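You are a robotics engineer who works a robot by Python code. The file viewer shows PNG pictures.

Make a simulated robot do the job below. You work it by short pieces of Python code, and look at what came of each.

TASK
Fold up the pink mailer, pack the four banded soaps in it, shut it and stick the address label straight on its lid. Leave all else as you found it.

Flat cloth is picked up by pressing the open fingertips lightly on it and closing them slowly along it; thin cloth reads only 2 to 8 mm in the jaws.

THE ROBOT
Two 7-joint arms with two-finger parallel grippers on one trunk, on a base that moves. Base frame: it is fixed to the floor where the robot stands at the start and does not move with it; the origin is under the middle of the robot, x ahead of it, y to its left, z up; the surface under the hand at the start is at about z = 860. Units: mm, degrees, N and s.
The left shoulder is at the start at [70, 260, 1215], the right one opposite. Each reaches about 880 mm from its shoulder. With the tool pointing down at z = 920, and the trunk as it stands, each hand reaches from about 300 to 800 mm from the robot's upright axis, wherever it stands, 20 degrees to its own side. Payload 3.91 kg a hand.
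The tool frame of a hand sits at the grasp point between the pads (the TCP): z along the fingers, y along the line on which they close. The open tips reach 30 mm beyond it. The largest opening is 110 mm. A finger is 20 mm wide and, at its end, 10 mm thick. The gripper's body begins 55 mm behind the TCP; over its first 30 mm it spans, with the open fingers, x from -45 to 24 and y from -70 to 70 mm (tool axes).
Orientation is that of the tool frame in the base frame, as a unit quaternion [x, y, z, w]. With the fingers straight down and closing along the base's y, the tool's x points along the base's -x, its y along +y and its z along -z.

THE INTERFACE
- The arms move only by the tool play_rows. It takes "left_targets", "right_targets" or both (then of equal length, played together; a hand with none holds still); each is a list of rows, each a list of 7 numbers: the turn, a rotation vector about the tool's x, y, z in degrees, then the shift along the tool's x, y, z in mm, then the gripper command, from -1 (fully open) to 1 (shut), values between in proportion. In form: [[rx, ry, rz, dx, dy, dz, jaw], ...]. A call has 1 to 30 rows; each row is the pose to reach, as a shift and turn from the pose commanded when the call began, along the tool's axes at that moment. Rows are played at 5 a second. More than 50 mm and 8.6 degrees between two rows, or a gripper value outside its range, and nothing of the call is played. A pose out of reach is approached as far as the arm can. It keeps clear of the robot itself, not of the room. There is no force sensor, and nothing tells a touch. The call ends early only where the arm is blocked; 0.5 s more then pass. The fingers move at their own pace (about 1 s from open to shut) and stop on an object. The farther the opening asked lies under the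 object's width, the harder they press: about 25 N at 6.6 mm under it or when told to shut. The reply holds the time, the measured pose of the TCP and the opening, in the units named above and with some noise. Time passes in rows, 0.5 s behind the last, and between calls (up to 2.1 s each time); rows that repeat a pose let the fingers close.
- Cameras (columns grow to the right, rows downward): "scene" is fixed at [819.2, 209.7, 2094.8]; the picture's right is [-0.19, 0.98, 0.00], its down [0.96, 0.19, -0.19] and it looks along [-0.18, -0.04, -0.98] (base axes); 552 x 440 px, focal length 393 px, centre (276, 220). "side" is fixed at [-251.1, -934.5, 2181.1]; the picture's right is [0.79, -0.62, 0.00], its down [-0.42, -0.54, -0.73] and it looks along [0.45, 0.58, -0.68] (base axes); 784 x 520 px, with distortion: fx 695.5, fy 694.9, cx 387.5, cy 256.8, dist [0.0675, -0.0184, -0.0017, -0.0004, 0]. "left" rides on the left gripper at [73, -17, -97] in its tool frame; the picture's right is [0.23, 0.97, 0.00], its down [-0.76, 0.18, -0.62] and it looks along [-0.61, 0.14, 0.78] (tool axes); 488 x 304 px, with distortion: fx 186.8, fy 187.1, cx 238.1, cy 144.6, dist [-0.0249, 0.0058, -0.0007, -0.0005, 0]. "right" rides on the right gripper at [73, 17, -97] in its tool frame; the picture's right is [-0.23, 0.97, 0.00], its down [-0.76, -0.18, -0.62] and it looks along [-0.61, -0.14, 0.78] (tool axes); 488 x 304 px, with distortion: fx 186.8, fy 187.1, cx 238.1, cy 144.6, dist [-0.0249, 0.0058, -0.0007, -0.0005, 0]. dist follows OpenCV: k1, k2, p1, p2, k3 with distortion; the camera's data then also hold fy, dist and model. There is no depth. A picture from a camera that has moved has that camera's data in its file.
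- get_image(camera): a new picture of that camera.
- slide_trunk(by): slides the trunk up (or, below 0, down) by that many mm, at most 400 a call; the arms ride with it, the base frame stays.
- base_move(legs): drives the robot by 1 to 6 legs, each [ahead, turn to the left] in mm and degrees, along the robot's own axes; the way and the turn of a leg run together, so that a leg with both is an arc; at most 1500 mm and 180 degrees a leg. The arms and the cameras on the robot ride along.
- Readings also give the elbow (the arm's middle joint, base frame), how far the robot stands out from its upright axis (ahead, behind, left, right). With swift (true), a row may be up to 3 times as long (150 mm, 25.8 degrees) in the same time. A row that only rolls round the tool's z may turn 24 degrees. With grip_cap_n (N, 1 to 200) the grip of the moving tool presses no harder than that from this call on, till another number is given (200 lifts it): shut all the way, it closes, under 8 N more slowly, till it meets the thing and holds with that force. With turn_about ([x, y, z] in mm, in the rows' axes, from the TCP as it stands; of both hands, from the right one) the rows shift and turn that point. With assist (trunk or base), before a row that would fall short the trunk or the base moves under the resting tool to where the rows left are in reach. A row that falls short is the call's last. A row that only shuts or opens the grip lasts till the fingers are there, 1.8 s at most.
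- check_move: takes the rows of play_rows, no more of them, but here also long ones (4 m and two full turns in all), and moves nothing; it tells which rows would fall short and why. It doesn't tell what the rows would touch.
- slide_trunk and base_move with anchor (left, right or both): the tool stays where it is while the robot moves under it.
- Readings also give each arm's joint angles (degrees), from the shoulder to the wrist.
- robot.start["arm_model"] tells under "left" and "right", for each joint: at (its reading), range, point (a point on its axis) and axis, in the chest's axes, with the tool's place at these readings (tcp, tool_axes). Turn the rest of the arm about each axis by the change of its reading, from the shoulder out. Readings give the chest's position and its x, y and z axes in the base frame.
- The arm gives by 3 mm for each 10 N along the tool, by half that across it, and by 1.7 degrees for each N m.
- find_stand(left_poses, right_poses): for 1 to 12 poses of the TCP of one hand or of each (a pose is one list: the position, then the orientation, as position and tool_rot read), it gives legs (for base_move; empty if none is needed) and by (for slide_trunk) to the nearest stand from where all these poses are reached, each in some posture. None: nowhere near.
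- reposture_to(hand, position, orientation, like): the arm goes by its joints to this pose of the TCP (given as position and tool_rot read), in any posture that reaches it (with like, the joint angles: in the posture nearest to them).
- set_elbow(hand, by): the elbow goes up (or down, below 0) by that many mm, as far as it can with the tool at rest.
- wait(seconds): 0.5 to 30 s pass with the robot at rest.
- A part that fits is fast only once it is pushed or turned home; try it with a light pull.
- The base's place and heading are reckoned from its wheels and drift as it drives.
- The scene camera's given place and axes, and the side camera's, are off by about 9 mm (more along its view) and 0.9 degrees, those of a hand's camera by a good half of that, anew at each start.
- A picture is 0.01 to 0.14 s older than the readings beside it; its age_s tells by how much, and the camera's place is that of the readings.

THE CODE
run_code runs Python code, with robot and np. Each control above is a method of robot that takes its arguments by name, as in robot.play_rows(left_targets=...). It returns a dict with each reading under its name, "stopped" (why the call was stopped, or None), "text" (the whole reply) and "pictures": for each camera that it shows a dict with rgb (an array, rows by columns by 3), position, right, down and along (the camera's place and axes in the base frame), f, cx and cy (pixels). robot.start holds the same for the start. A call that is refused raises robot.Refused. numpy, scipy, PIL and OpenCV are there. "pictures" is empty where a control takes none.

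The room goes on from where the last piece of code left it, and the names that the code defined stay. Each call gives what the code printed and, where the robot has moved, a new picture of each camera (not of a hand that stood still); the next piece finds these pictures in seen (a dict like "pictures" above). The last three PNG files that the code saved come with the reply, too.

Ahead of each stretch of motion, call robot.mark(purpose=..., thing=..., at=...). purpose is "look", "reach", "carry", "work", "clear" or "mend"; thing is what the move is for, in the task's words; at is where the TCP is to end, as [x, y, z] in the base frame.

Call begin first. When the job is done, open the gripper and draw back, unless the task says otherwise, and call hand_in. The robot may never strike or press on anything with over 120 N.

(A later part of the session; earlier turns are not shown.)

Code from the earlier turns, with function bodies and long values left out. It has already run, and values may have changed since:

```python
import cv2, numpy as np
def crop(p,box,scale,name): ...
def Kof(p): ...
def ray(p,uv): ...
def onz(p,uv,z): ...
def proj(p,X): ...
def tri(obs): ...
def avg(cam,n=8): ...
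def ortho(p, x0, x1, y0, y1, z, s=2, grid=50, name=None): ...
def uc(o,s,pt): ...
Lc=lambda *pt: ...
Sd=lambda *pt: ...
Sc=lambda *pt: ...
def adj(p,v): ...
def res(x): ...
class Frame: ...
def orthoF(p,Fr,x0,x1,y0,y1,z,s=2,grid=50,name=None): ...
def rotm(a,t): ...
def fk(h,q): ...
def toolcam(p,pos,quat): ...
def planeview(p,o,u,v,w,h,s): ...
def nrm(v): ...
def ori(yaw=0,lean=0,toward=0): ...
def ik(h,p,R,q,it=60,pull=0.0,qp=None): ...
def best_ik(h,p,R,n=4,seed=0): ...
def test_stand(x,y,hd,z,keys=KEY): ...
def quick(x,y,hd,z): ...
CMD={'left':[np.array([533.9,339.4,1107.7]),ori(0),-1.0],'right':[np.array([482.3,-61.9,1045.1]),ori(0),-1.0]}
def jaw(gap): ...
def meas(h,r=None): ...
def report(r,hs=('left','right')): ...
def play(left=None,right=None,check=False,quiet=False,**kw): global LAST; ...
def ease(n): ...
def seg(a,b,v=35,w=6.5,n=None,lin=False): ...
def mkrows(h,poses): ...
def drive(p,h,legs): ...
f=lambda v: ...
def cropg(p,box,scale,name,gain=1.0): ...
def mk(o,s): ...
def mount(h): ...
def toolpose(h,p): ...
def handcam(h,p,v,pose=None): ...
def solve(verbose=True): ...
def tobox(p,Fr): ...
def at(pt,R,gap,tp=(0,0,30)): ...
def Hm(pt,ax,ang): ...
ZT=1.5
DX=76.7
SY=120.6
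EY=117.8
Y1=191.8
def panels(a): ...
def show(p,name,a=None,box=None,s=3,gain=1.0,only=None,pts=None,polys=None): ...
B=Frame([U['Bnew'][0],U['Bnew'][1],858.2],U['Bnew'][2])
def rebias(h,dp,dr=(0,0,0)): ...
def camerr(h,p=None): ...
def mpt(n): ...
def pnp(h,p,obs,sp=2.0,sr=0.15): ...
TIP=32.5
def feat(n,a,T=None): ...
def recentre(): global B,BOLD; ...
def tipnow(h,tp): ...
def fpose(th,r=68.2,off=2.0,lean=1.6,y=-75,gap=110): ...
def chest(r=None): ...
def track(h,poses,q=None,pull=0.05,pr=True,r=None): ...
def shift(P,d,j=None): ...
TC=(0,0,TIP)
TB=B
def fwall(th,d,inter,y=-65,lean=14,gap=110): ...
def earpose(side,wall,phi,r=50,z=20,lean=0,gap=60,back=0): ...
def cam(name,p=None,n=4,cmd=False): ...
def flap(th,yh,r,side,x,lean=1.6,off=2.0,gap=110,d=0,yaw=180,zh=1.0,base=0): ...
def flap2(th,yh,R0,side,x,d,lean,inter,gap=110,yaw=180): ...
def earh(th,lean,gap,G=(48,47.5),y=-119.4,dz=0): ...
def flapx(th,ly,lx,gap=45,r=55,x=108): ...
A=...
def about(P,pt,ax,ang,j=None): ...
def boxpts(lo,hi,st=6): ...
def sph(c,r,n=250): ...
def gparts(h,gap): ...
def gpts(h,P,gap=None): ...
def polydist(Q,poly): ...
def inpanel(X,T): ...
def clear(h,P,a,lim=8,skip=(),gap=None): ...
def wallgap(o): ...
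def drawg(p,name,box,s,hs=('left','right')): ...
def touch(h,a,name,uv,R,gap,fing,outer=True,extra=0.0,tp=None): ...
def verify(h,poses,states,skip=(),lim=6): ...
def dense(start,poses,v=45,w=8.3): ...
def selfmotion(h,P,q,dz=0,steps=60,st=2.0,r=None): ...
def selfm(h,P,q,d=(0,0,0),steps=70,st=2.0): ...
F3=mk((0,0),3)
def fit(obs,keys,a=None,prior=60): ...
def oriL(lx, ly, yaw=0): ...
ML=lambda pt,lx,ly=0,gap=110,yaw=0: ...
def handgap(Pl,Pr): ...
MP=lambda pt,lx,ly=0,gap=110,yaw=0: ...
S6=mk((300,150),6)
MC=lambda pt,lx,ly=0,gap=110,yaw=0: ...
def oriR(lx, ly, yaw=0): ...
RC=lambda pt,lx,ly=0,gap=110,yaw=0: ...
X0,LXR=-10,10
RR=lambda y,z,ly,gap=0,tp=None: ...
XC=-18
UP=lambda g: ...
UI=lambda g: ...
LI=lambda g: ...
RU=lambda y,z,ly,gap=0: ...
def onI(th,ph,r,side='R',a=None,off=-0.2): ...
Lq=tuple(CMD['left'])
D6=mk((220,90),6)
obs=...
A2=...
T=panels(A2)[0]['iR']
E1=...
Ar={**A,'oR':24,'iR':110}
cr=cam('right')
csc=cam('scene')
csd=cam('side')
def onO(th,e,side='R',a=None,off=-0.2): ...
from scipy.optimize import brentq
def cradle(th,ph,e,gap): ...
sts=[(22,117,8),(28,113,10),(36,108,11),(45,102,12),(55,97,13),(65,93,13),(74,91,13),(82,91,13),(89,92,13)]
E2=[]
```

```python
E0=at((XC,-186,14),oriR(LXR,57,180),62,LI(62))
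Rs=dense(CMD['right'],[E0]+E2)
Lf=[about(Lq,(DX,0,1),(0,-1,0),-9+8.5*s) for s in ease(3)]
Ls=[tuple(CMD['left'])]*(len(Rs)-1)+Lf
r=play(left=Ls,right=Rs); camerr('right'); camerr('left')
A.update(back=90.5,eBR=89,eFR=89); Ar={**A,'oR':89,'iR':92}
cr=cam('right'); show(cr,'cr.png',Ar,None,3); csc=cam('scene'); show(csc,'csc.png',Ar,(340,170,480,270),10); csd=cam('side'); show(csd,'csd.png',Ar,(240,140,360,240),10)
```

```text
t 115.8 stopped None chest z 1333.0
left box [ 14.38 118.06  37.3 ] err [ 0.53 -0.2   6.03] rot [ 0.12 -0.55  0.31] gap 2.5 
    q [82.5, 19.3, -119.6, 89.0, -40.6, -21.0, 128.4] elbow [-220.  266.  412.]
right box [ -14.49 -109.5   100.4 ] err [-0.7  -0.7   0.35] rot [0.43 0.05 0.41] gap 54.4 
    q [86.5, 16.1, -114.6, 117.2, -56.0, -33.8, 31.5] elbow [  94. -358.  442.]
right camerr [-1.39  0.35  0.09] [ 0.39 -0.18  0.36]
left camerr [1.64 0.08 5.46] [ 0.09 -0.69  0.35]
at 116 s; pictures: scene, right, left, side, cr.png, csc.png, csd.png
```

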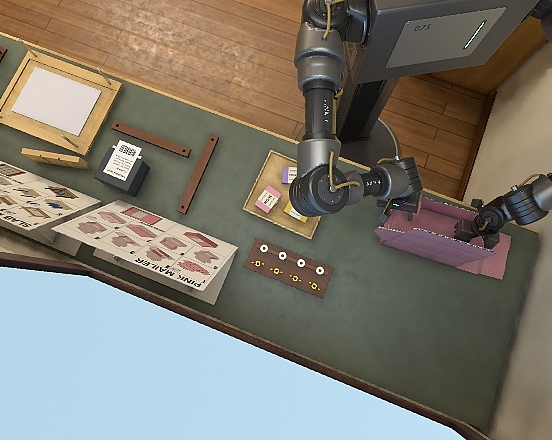

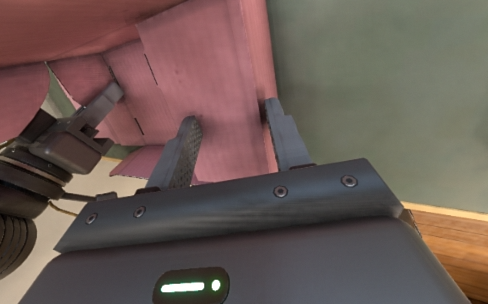

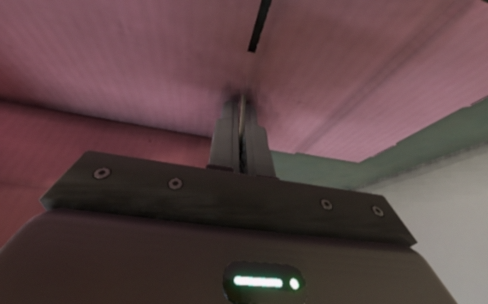

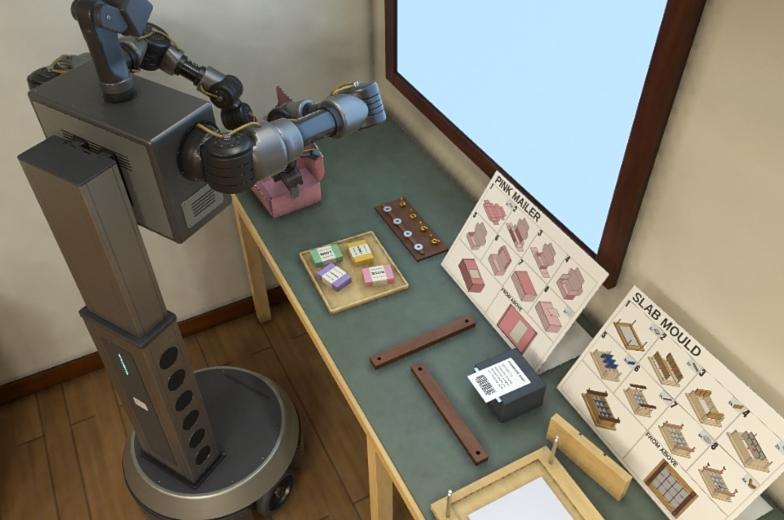

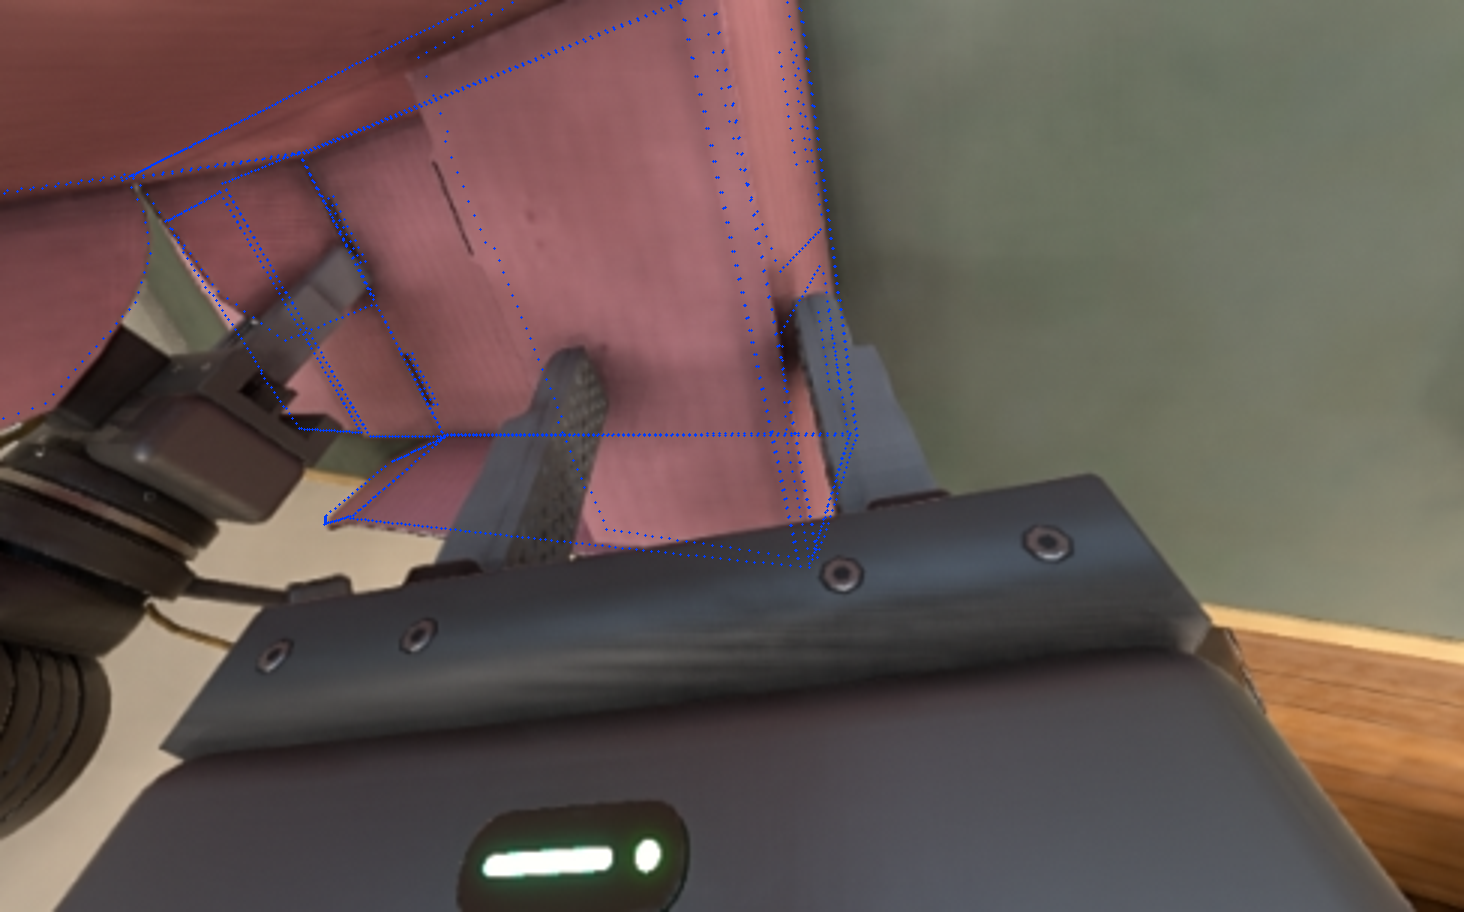

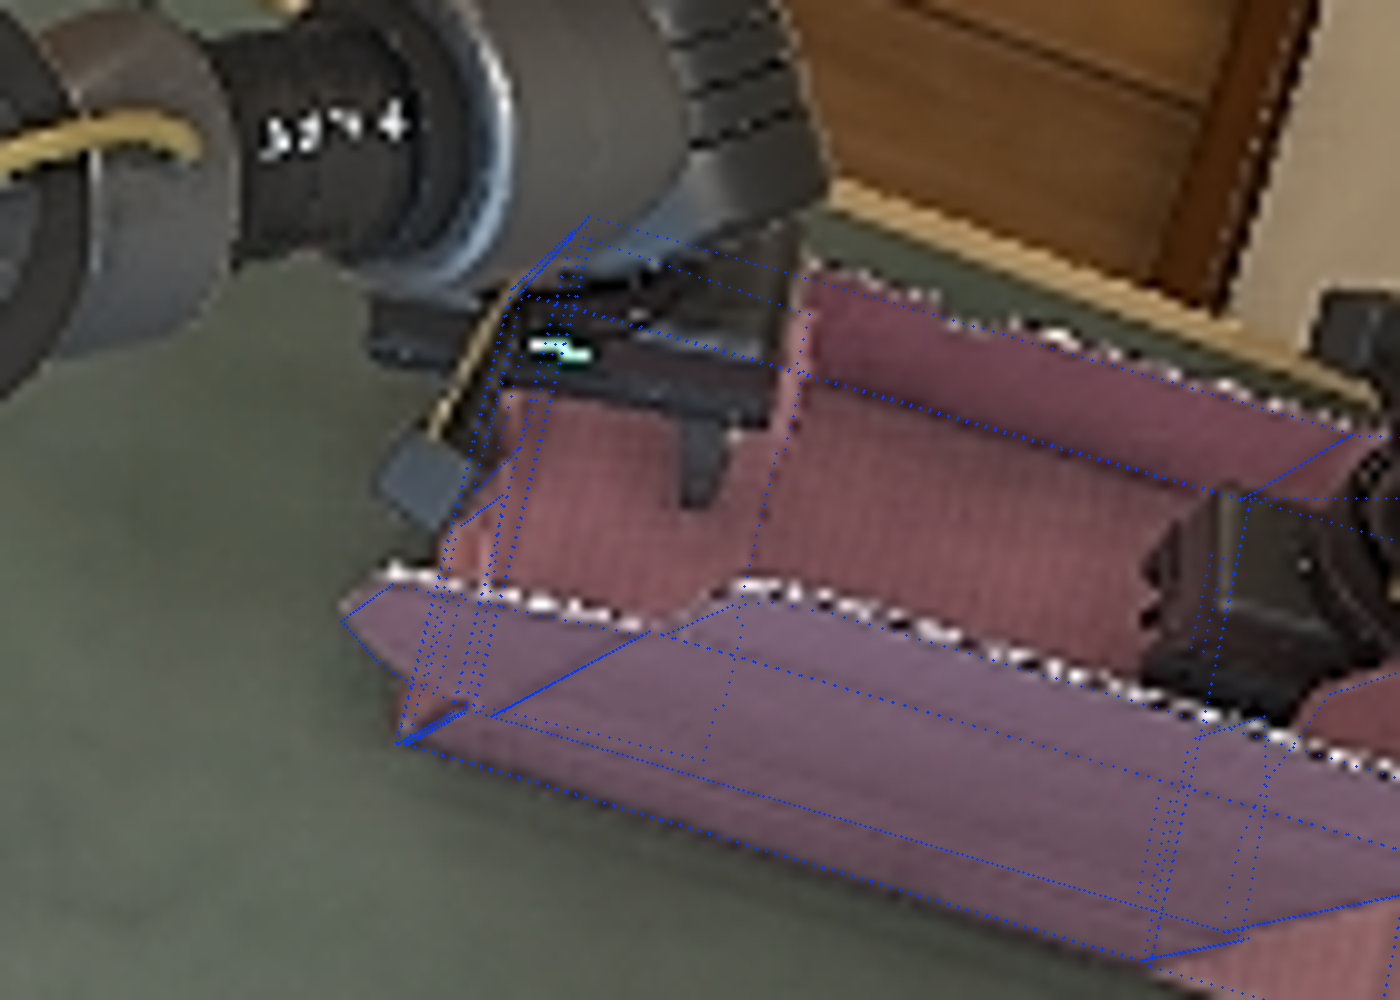

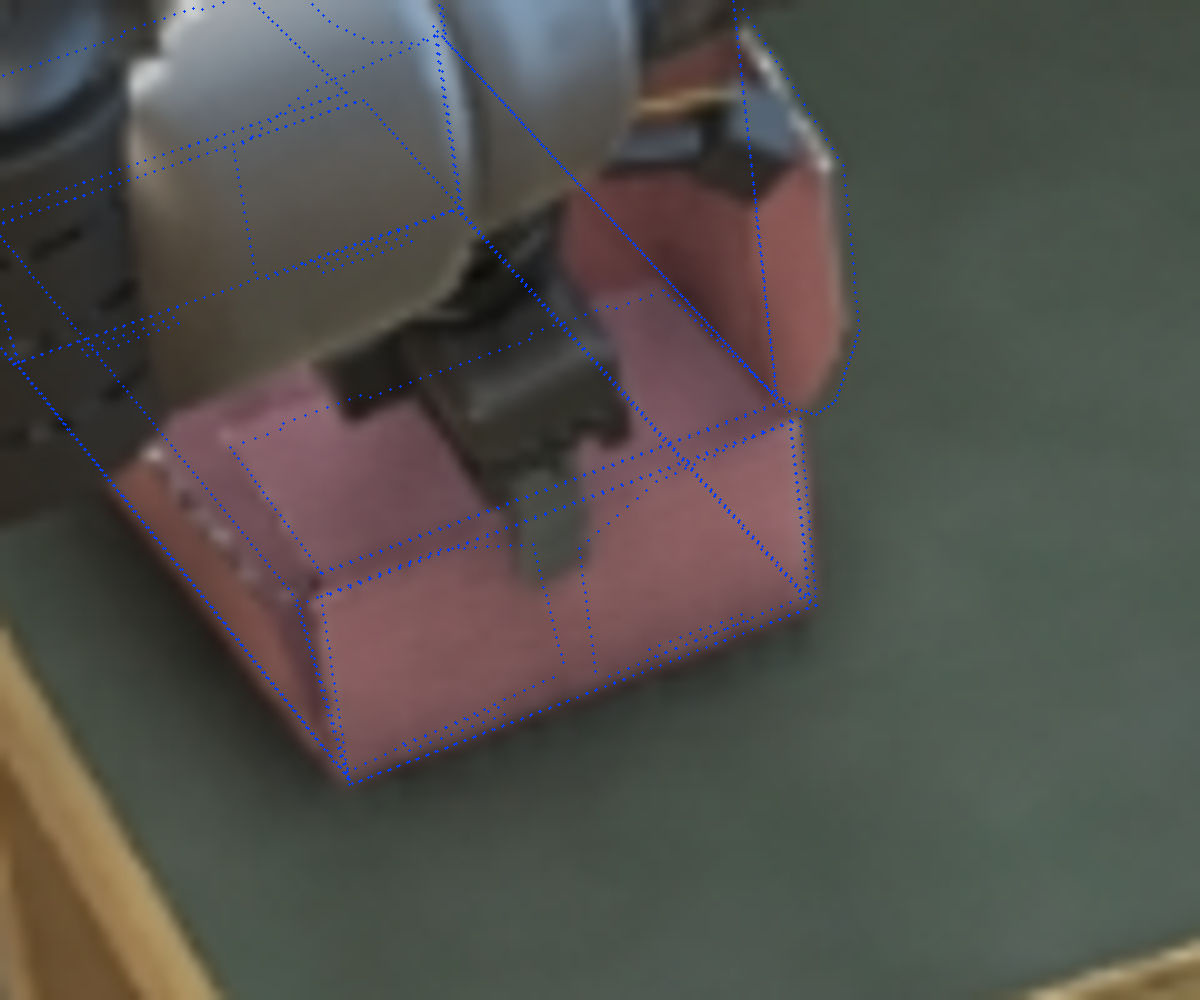

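```python
def rollpose(ph,r_,lam,th=89.7):
    p2=onI(th,ph,r_); d=np.array([np.cos(np.radians(lam)),np.sin(np.radians(lam))])
    a_,b_=onO(th,0),onO(th,60); t=np.linalg.solve(np.c_[-d,a_-b_],a_-p2)
    gap=t[0]; return at((XC,*p2),oriR(LXR,lam,180),gap,UI(gap)),gap
E3=[]
for ph,r_,lam in((103,46,14),(114,47,8),(125,48,3),(136,50,0),(146,52,0),(155,53,0),(163,54,0),(170,55,0),(176,56,0)):
    P,gp=rollpose(ph,r_,lam); E3.append(P); print(ph,round(gp,1),np.round(B.l(P[0]+P[1]@TC),1),clear('right',P,{**A,'oR':89.7,'iR':ph},16,skip=('oR','sR','iR','eBR','eFR')))
Pq=at((XC,-117.3,16.5),oriR(LXR,0,180),-1,(-10,0,TIP))
Lk=about(tuple(CMD['left']),(DX,0,1),(0,-1,0),-1.3)
robot.mark(purpose='work',thing='right inner wall of the pink mailer',at=[float(v) for v in Pq[0]])
r=play(left=[Lk],right=E3+[Pq,Pq,Pq]); print(r['text'][:200]); camerr('right')
A.update(back=90,eBR=90,eFR=90,oR=90,iR=180)
cr=cam('right'); show(cr,'cr.png',A,None,3); cl=cam('left'); show(cl,'cl.png',None,None,3); csd=cam('side'); show(csd,'csd.png',A,(240,140,360,240),10)
```

```text
103 53.1 [ -8.2 -96.7  62.8] ['cam/dR:12']
114 50.8 [ -8.2 -97.2  56.3] ['cam/dR:9']
125 47.3 [ -8.2 -98.5  49.5] ['cam/lid:15', 'cam/dR:9']
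136 43.1 [  -8.2 -100.5   41.6] ['cam/lid:11', 'cam/dR:9']
146 37.8 [  -8.2 -103.1   33.7] ['cam/lid:13', 'cam/dR:9']
155 31.3 [  -8.2 -106.3   28. ] ['cam/lid:15', 'cam/dR:10']
163 24.9 [  -8.2 -109.5   23.8] ['cam/dR:10']
170 18.7 [  -8.2 -112.5   20.7] ['cam/dR:10']
176 13.1 [  -8.2 -115.3   18.5] ['cam/dR:10', 'f+/base:15', 'f-/base:15']
!! time: 117.3
left_position: [561.9, 740.3, 896.0]
left_tool_rot: [0.061, 0.981, -0.011, 0.185]
left_finger_gap: 2.4
left_joint angles: [82.8, 19.0, -119.2, 88.0, -41.5, -19.6, 128.3]
left_elbow: [338.4, 910.5, 1271.9]
right_position: [507.5, 530.9, 955.5]
right_tool_rot: [0.994, -0.055, 0.087, -0.035]
right_finger_gap: 61.1
right_joint angles: [89.3, 4.6, -114.5, 105.6, -68.6, -17.6, 36.5]
right_elbow: [568.8, 331.7, 1313.8]
left joints allow a turn about the tool's z of: [310.0, -90.0]
right joints allow a turn about the tool's z of: [140.0, -220.0]
trunk travel left (down, up): [-844.0, 96.0]
robot x, y, heading: [59.0, 426.1, 20.2]
stands out: [610.0, 284.0, 437.0, 335.0]
chest position: [57.3, 424.5, 1332.6]
chest axes: [[0.9397, 0.342, -0.0005], [-0.342, 0.9397, 0.0004], [0.0006, -0.0002, 1.0]]
stopped in row 6 (right hand): the arm was blocked; the commanded pose is now the measured one
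t 117.3 stopped stopped in row 6 (right hand): the arm was blocked; the commanded pose is now the measured one chest z 1332.6
left box [ 20.43 118.81  37.8 ] err [5.89 0.54 5.11] rot [ 0.08 -1.16  0.42] gap 2.4 
    q [82.8, 19.0, -119.2, 88.0, -41.5, -19.6, 128.3] elbow [-220.  264.  414.]
right box [-11.4  -95.19  97.3 ] err [ 2.4  22.11 47.06] rot [4.54 0.24 0.17] gap 61.1 
    q [89.3, 4.6, -114.5, 105.6, -68.6, -17.6, 36.5] elbow [  71. -287.  456.]
time: 117.3
left_position: [561.9, 740.3, 896.0]
left_tool_rot: [0.061, 0.981, -0.011, 0.185]
left_finger_gap: 2.4
left_joint angles: [82.8, 19.0, -119.2, 88.0, -41.5, -19.6, 128.3]
left_elbow: [338.4
right camerr [ 2.17 22.26 48.88] [4.45 0.29 0.02]
at 118 s; pictures: scene, right, left, side, cr.png, cl.png, csd.png
```

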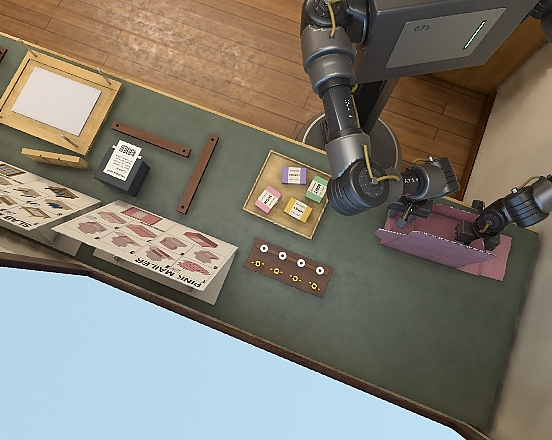

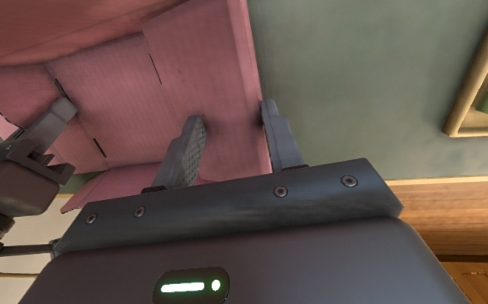

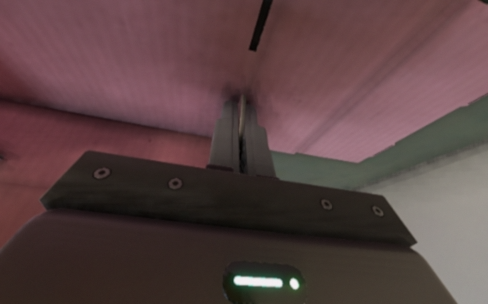

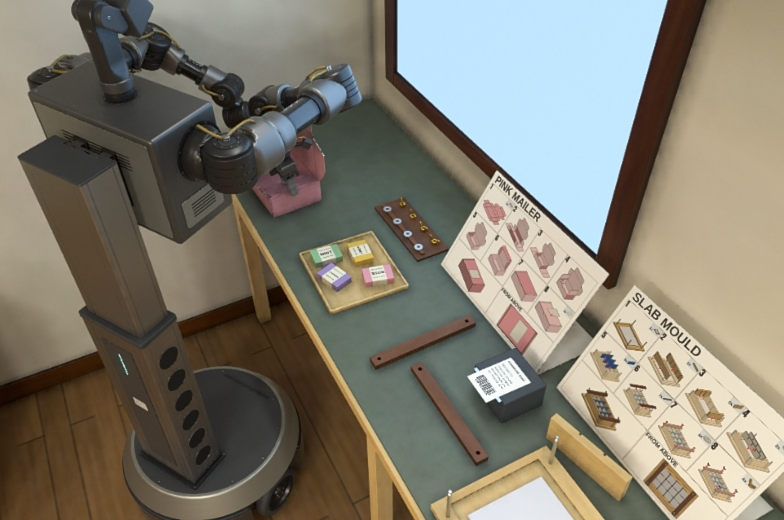

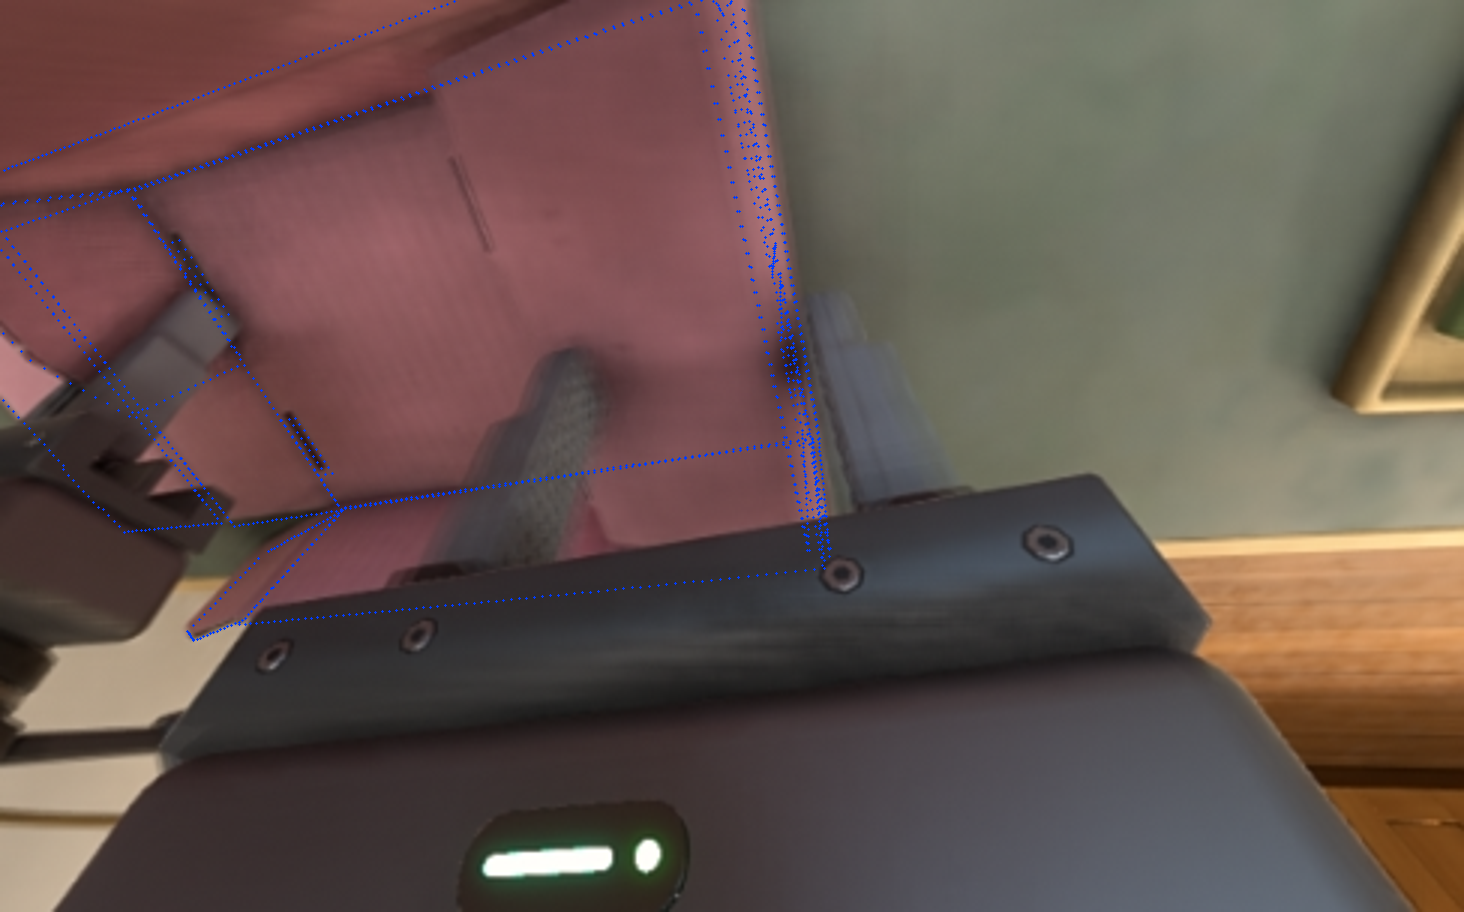

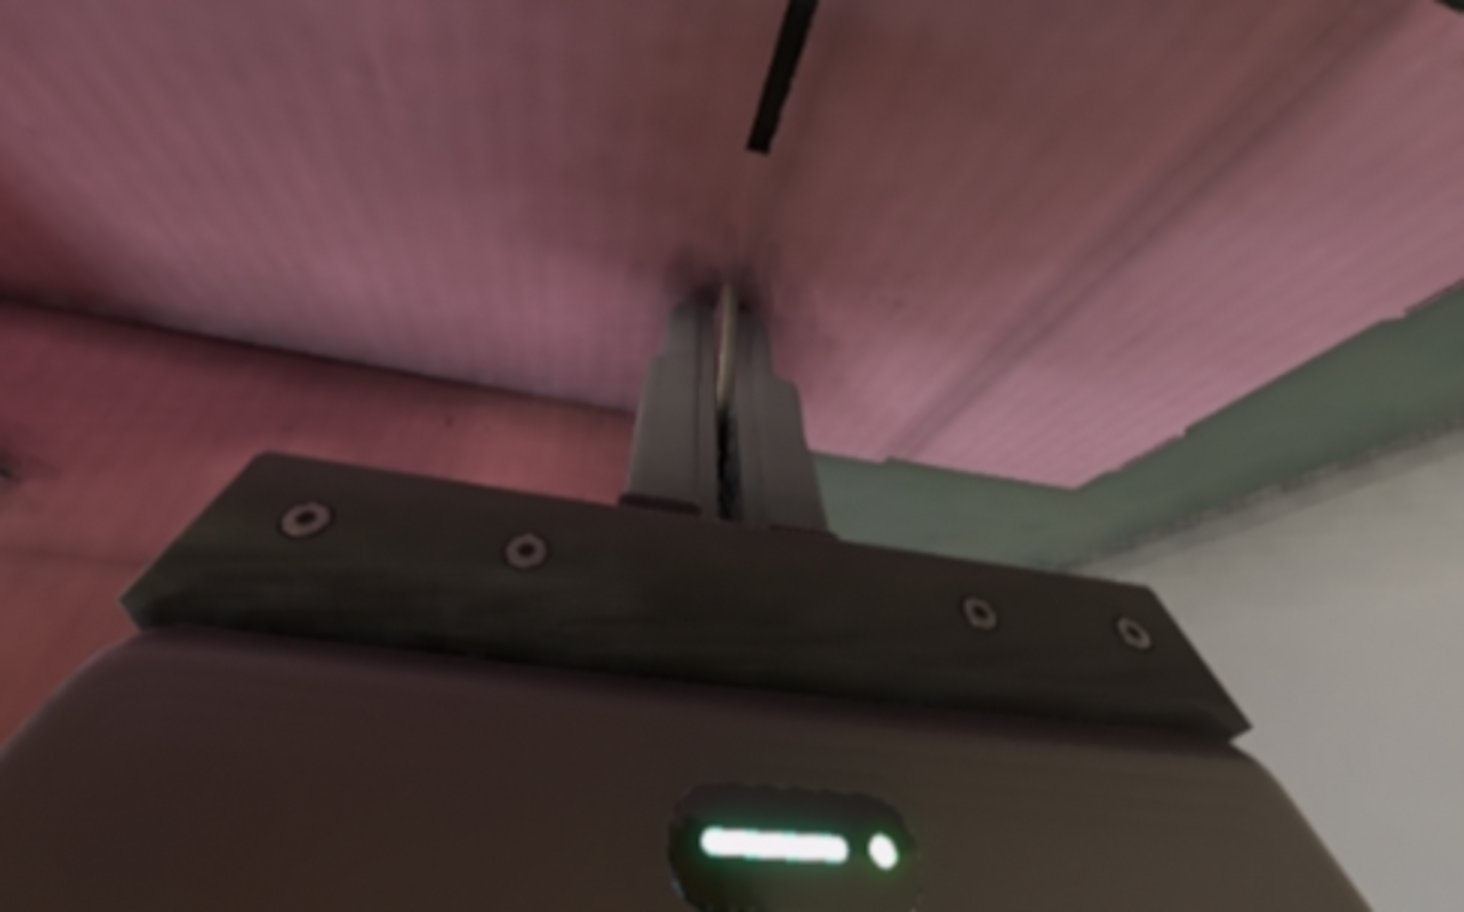

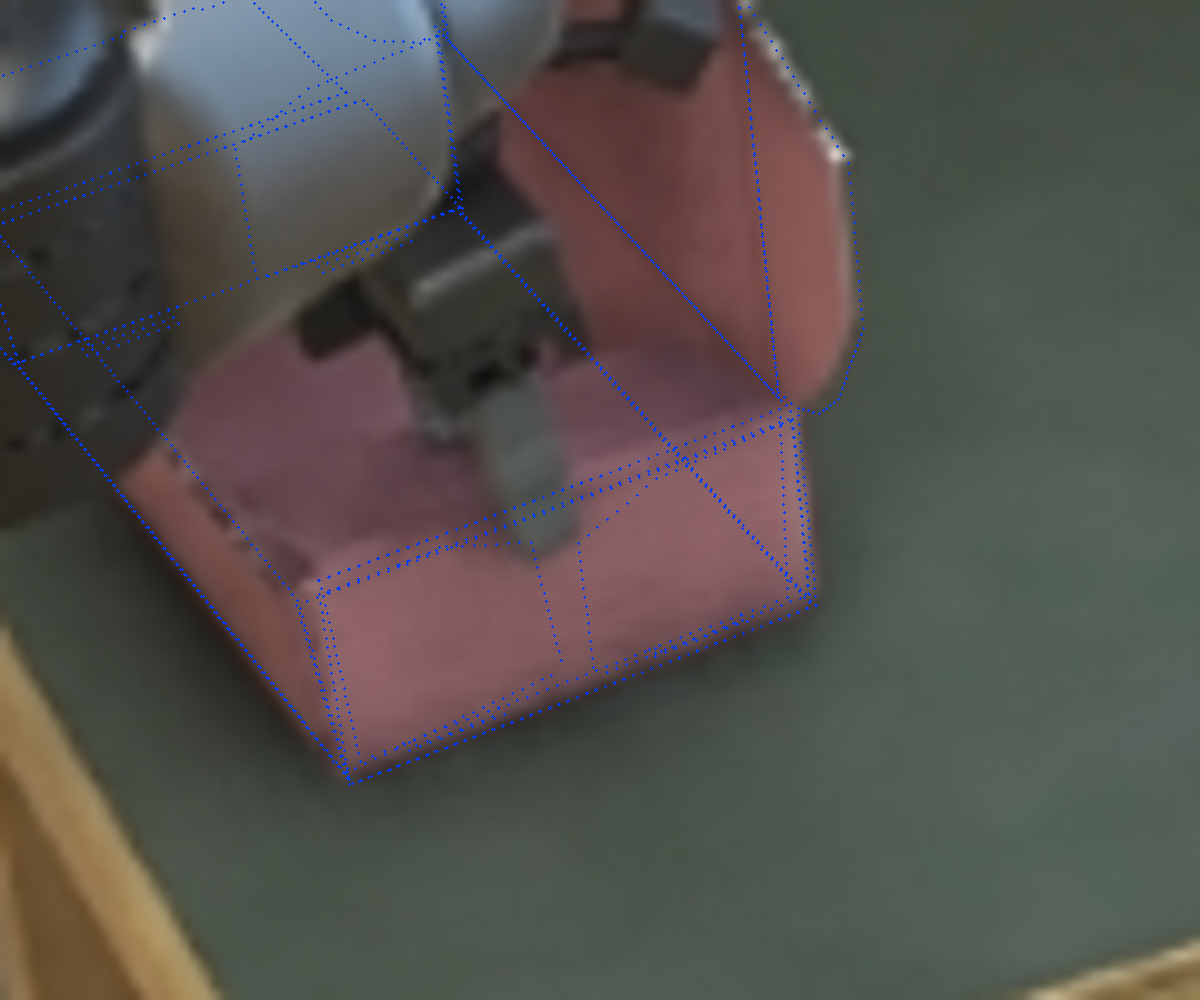

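```python
g=robot.get_image(camera='right'); print(g['text'][:1500])
camerr('left'); camerr('right')
cr=cam('right'); cl=cam('left'); csd=cam('side',n=8); csc=cam('scene',n=8)
Ar={**A,'iR':100}
show(cr,'cr.png',None,(60,0,320,200),5.5,gain=1.3); show(csd,'csd.png',None,(250,160,340,225),14); show(cl,'cl.png',Ar,None,3,gain=1.2)
```

```text
taken
left camerr [4.9  2.72 4.22] [ 0.01 -0.94  0.62]
right camerr [ 0.87 20.14 47.06] [ 3.91  0.1  -0.05]
at 118 s; pictures: cr.png, csd.png, cl.png
```

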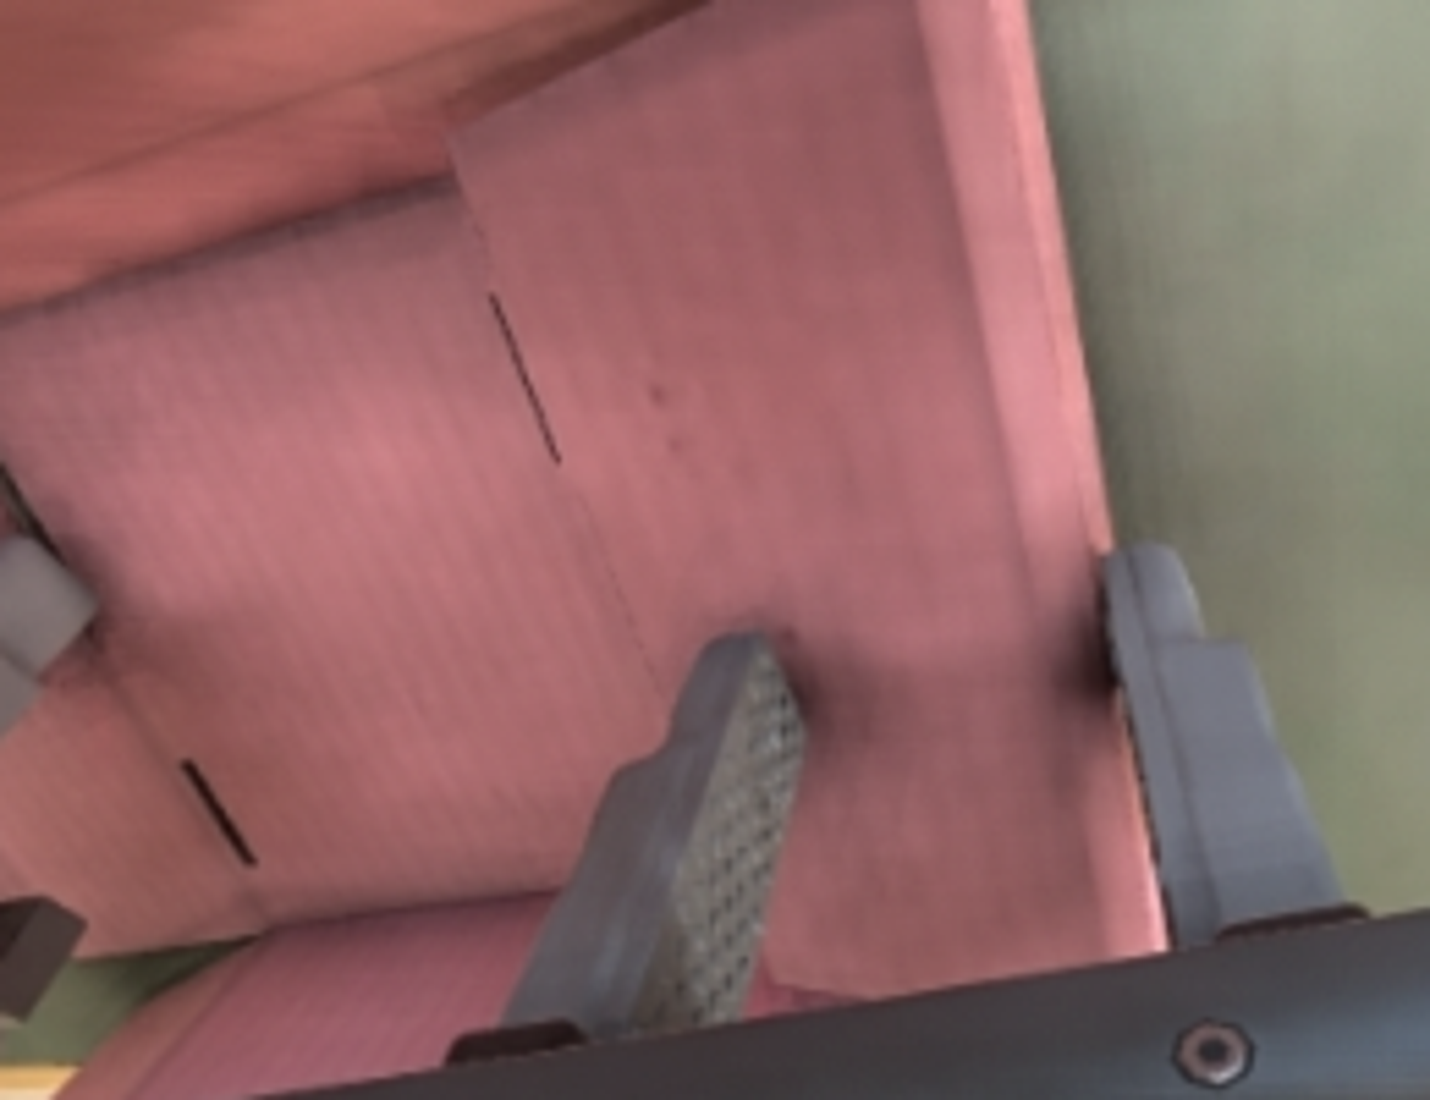

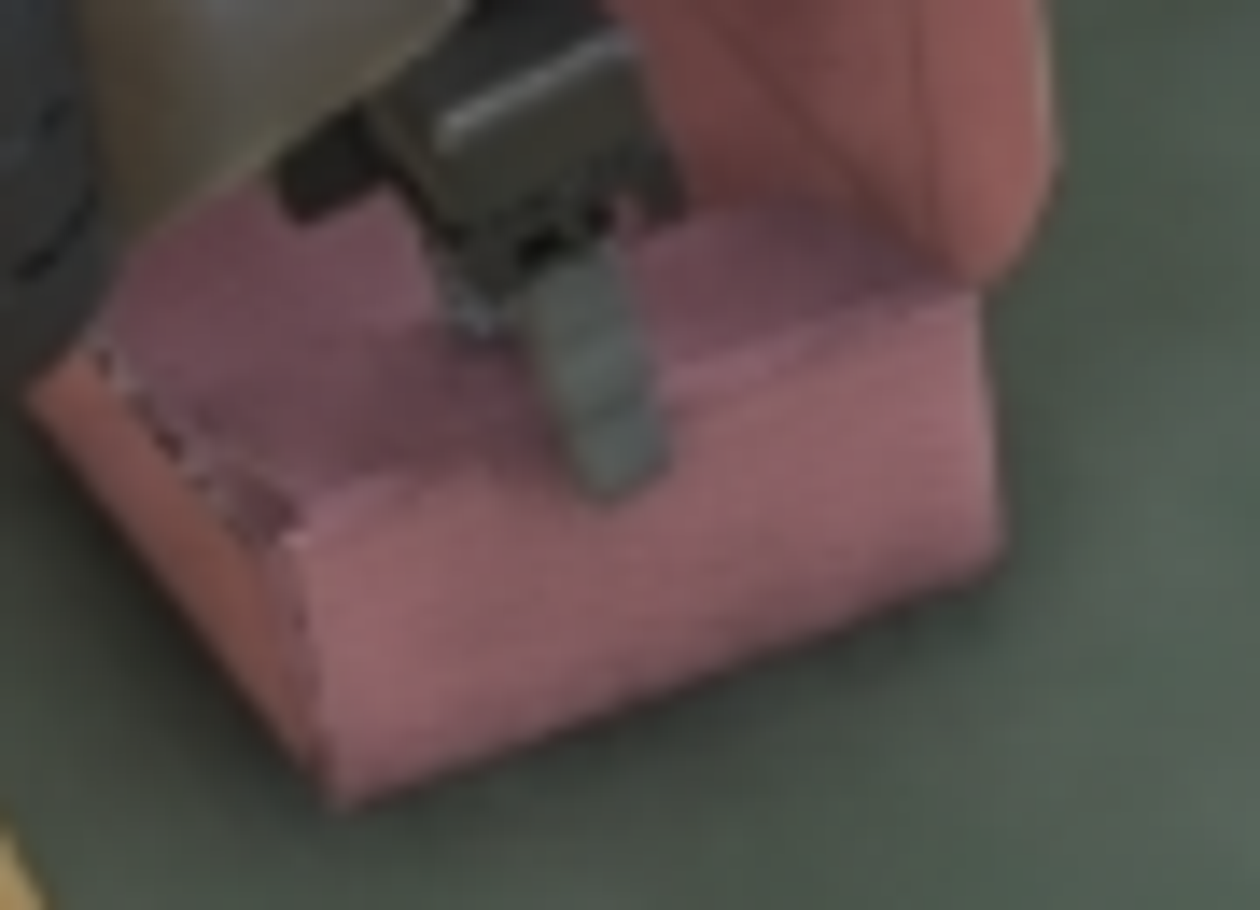

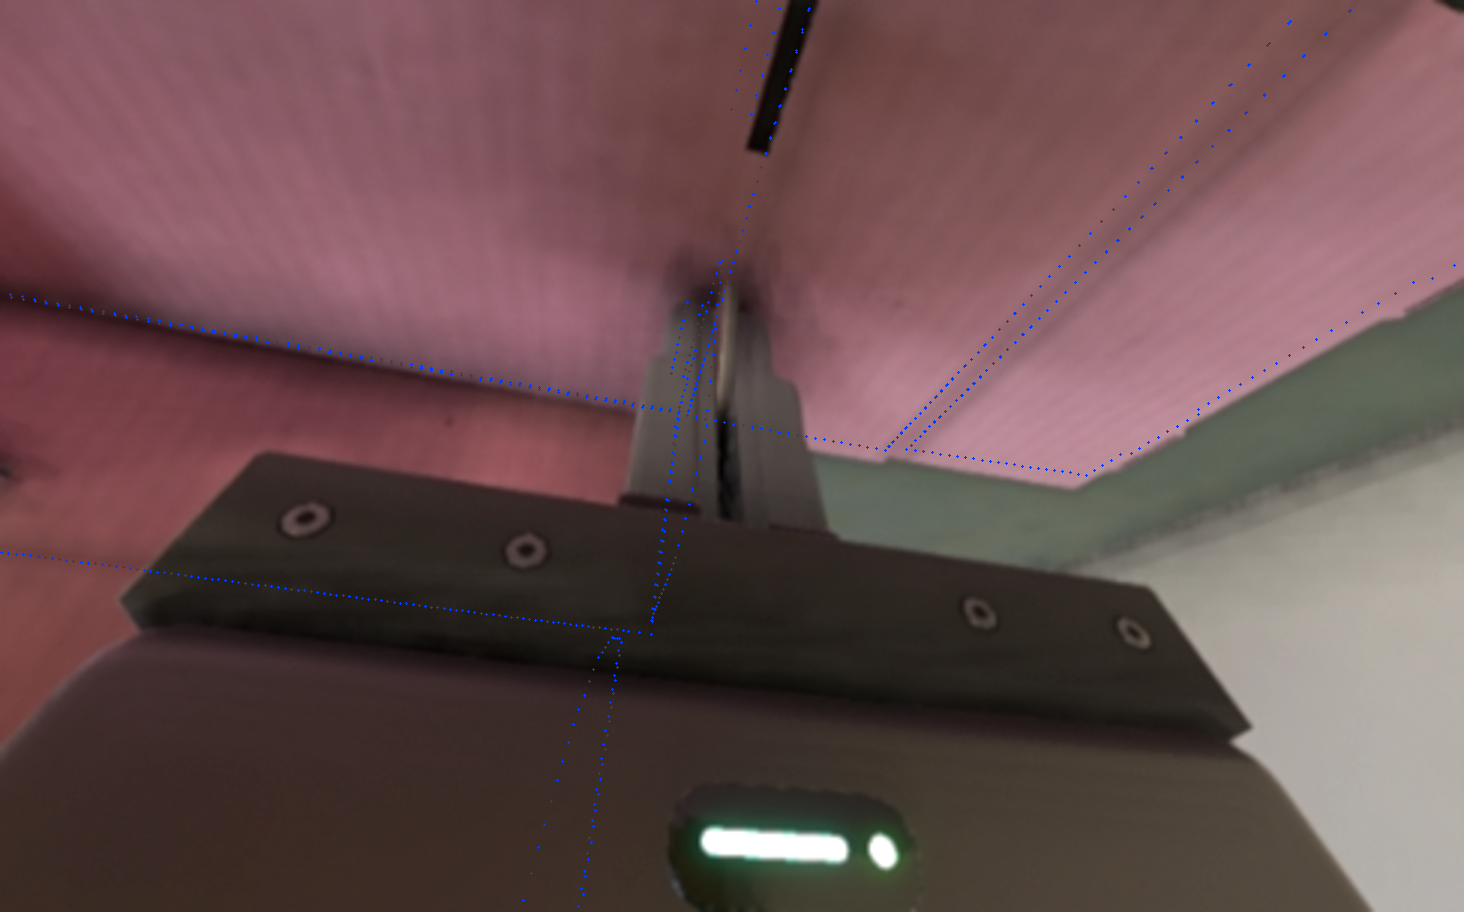

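```python
def feat(n,a,T=None):
    T=T or panels(a)[0]
    return (T[n[0]]@np.array([n[1],n[2],n[3] if len(n)>3 else ZT,1]))[:3]
Z5=mk((60,0),5.5); D14=mk((250,160),14)
obs=[(cr,{('iR',70.8,-267.8,0):Z5(447,135),('iR',55,-267.8,0):Z5(491,293),('iR',26,-267.8,0):Z5(559,461),('iR',-70.8,-267.8,0):Z5(770,985),('base',-25,114.2):Z5(187,762),('base',-56,114.2):Z5(251,865),('base',-DX,SY):Z5(265,930)}),
 (csd,{('oR',-77.3,-SY,0):D14(340,805),('oR',77.3,-SY,0):D14(1003,562),('oR',-77.3,-191.8,0):D14(297,541),('oR',77.3,-191.8,0):D14(977,297)}),
 (cl,{('iL',70.8,267.8):F3(1075,490),('base',-25,114.2):F3(757,151),('oL',77.3,191.8):F3(885,461)})]
A2=fit(obs,['x','y','yaw','roll','oR','iR','sR'],{**A,'iR':105,'sR':55,'roll':-0.2},prior=[5,5,3,2,20,20,20])
show(cr,'cr.png',A2,(60,0,320,200),5.5,gain=1.3); show(csd,'csd.png',A2,(250,160,340,225),14)
print(TB.l(B.w([0,0,0])))
```

```text
{'x': 0.8, 'y': 3.5, 'yaw': -1.5, 'roll': 0.4, 'oR': 92.2, 'iR': 106.0, 'sR': 64.3} res [-1.4  0.4 -0.3 -4.5  2.1  3.1 -0.7 -1.2 -1.8 -0.3 -1.4 -0.3 -0.  -0.2 -0.7  0.5 -0.8  0.6 -1.1 -0.1 -1.1  0.2  0.1  0.5  0.1 -2.9 -1.3  0.9]
[-65.57  13.77   0.  ]
at 118 s; pictures: cr.png, csd.png
```

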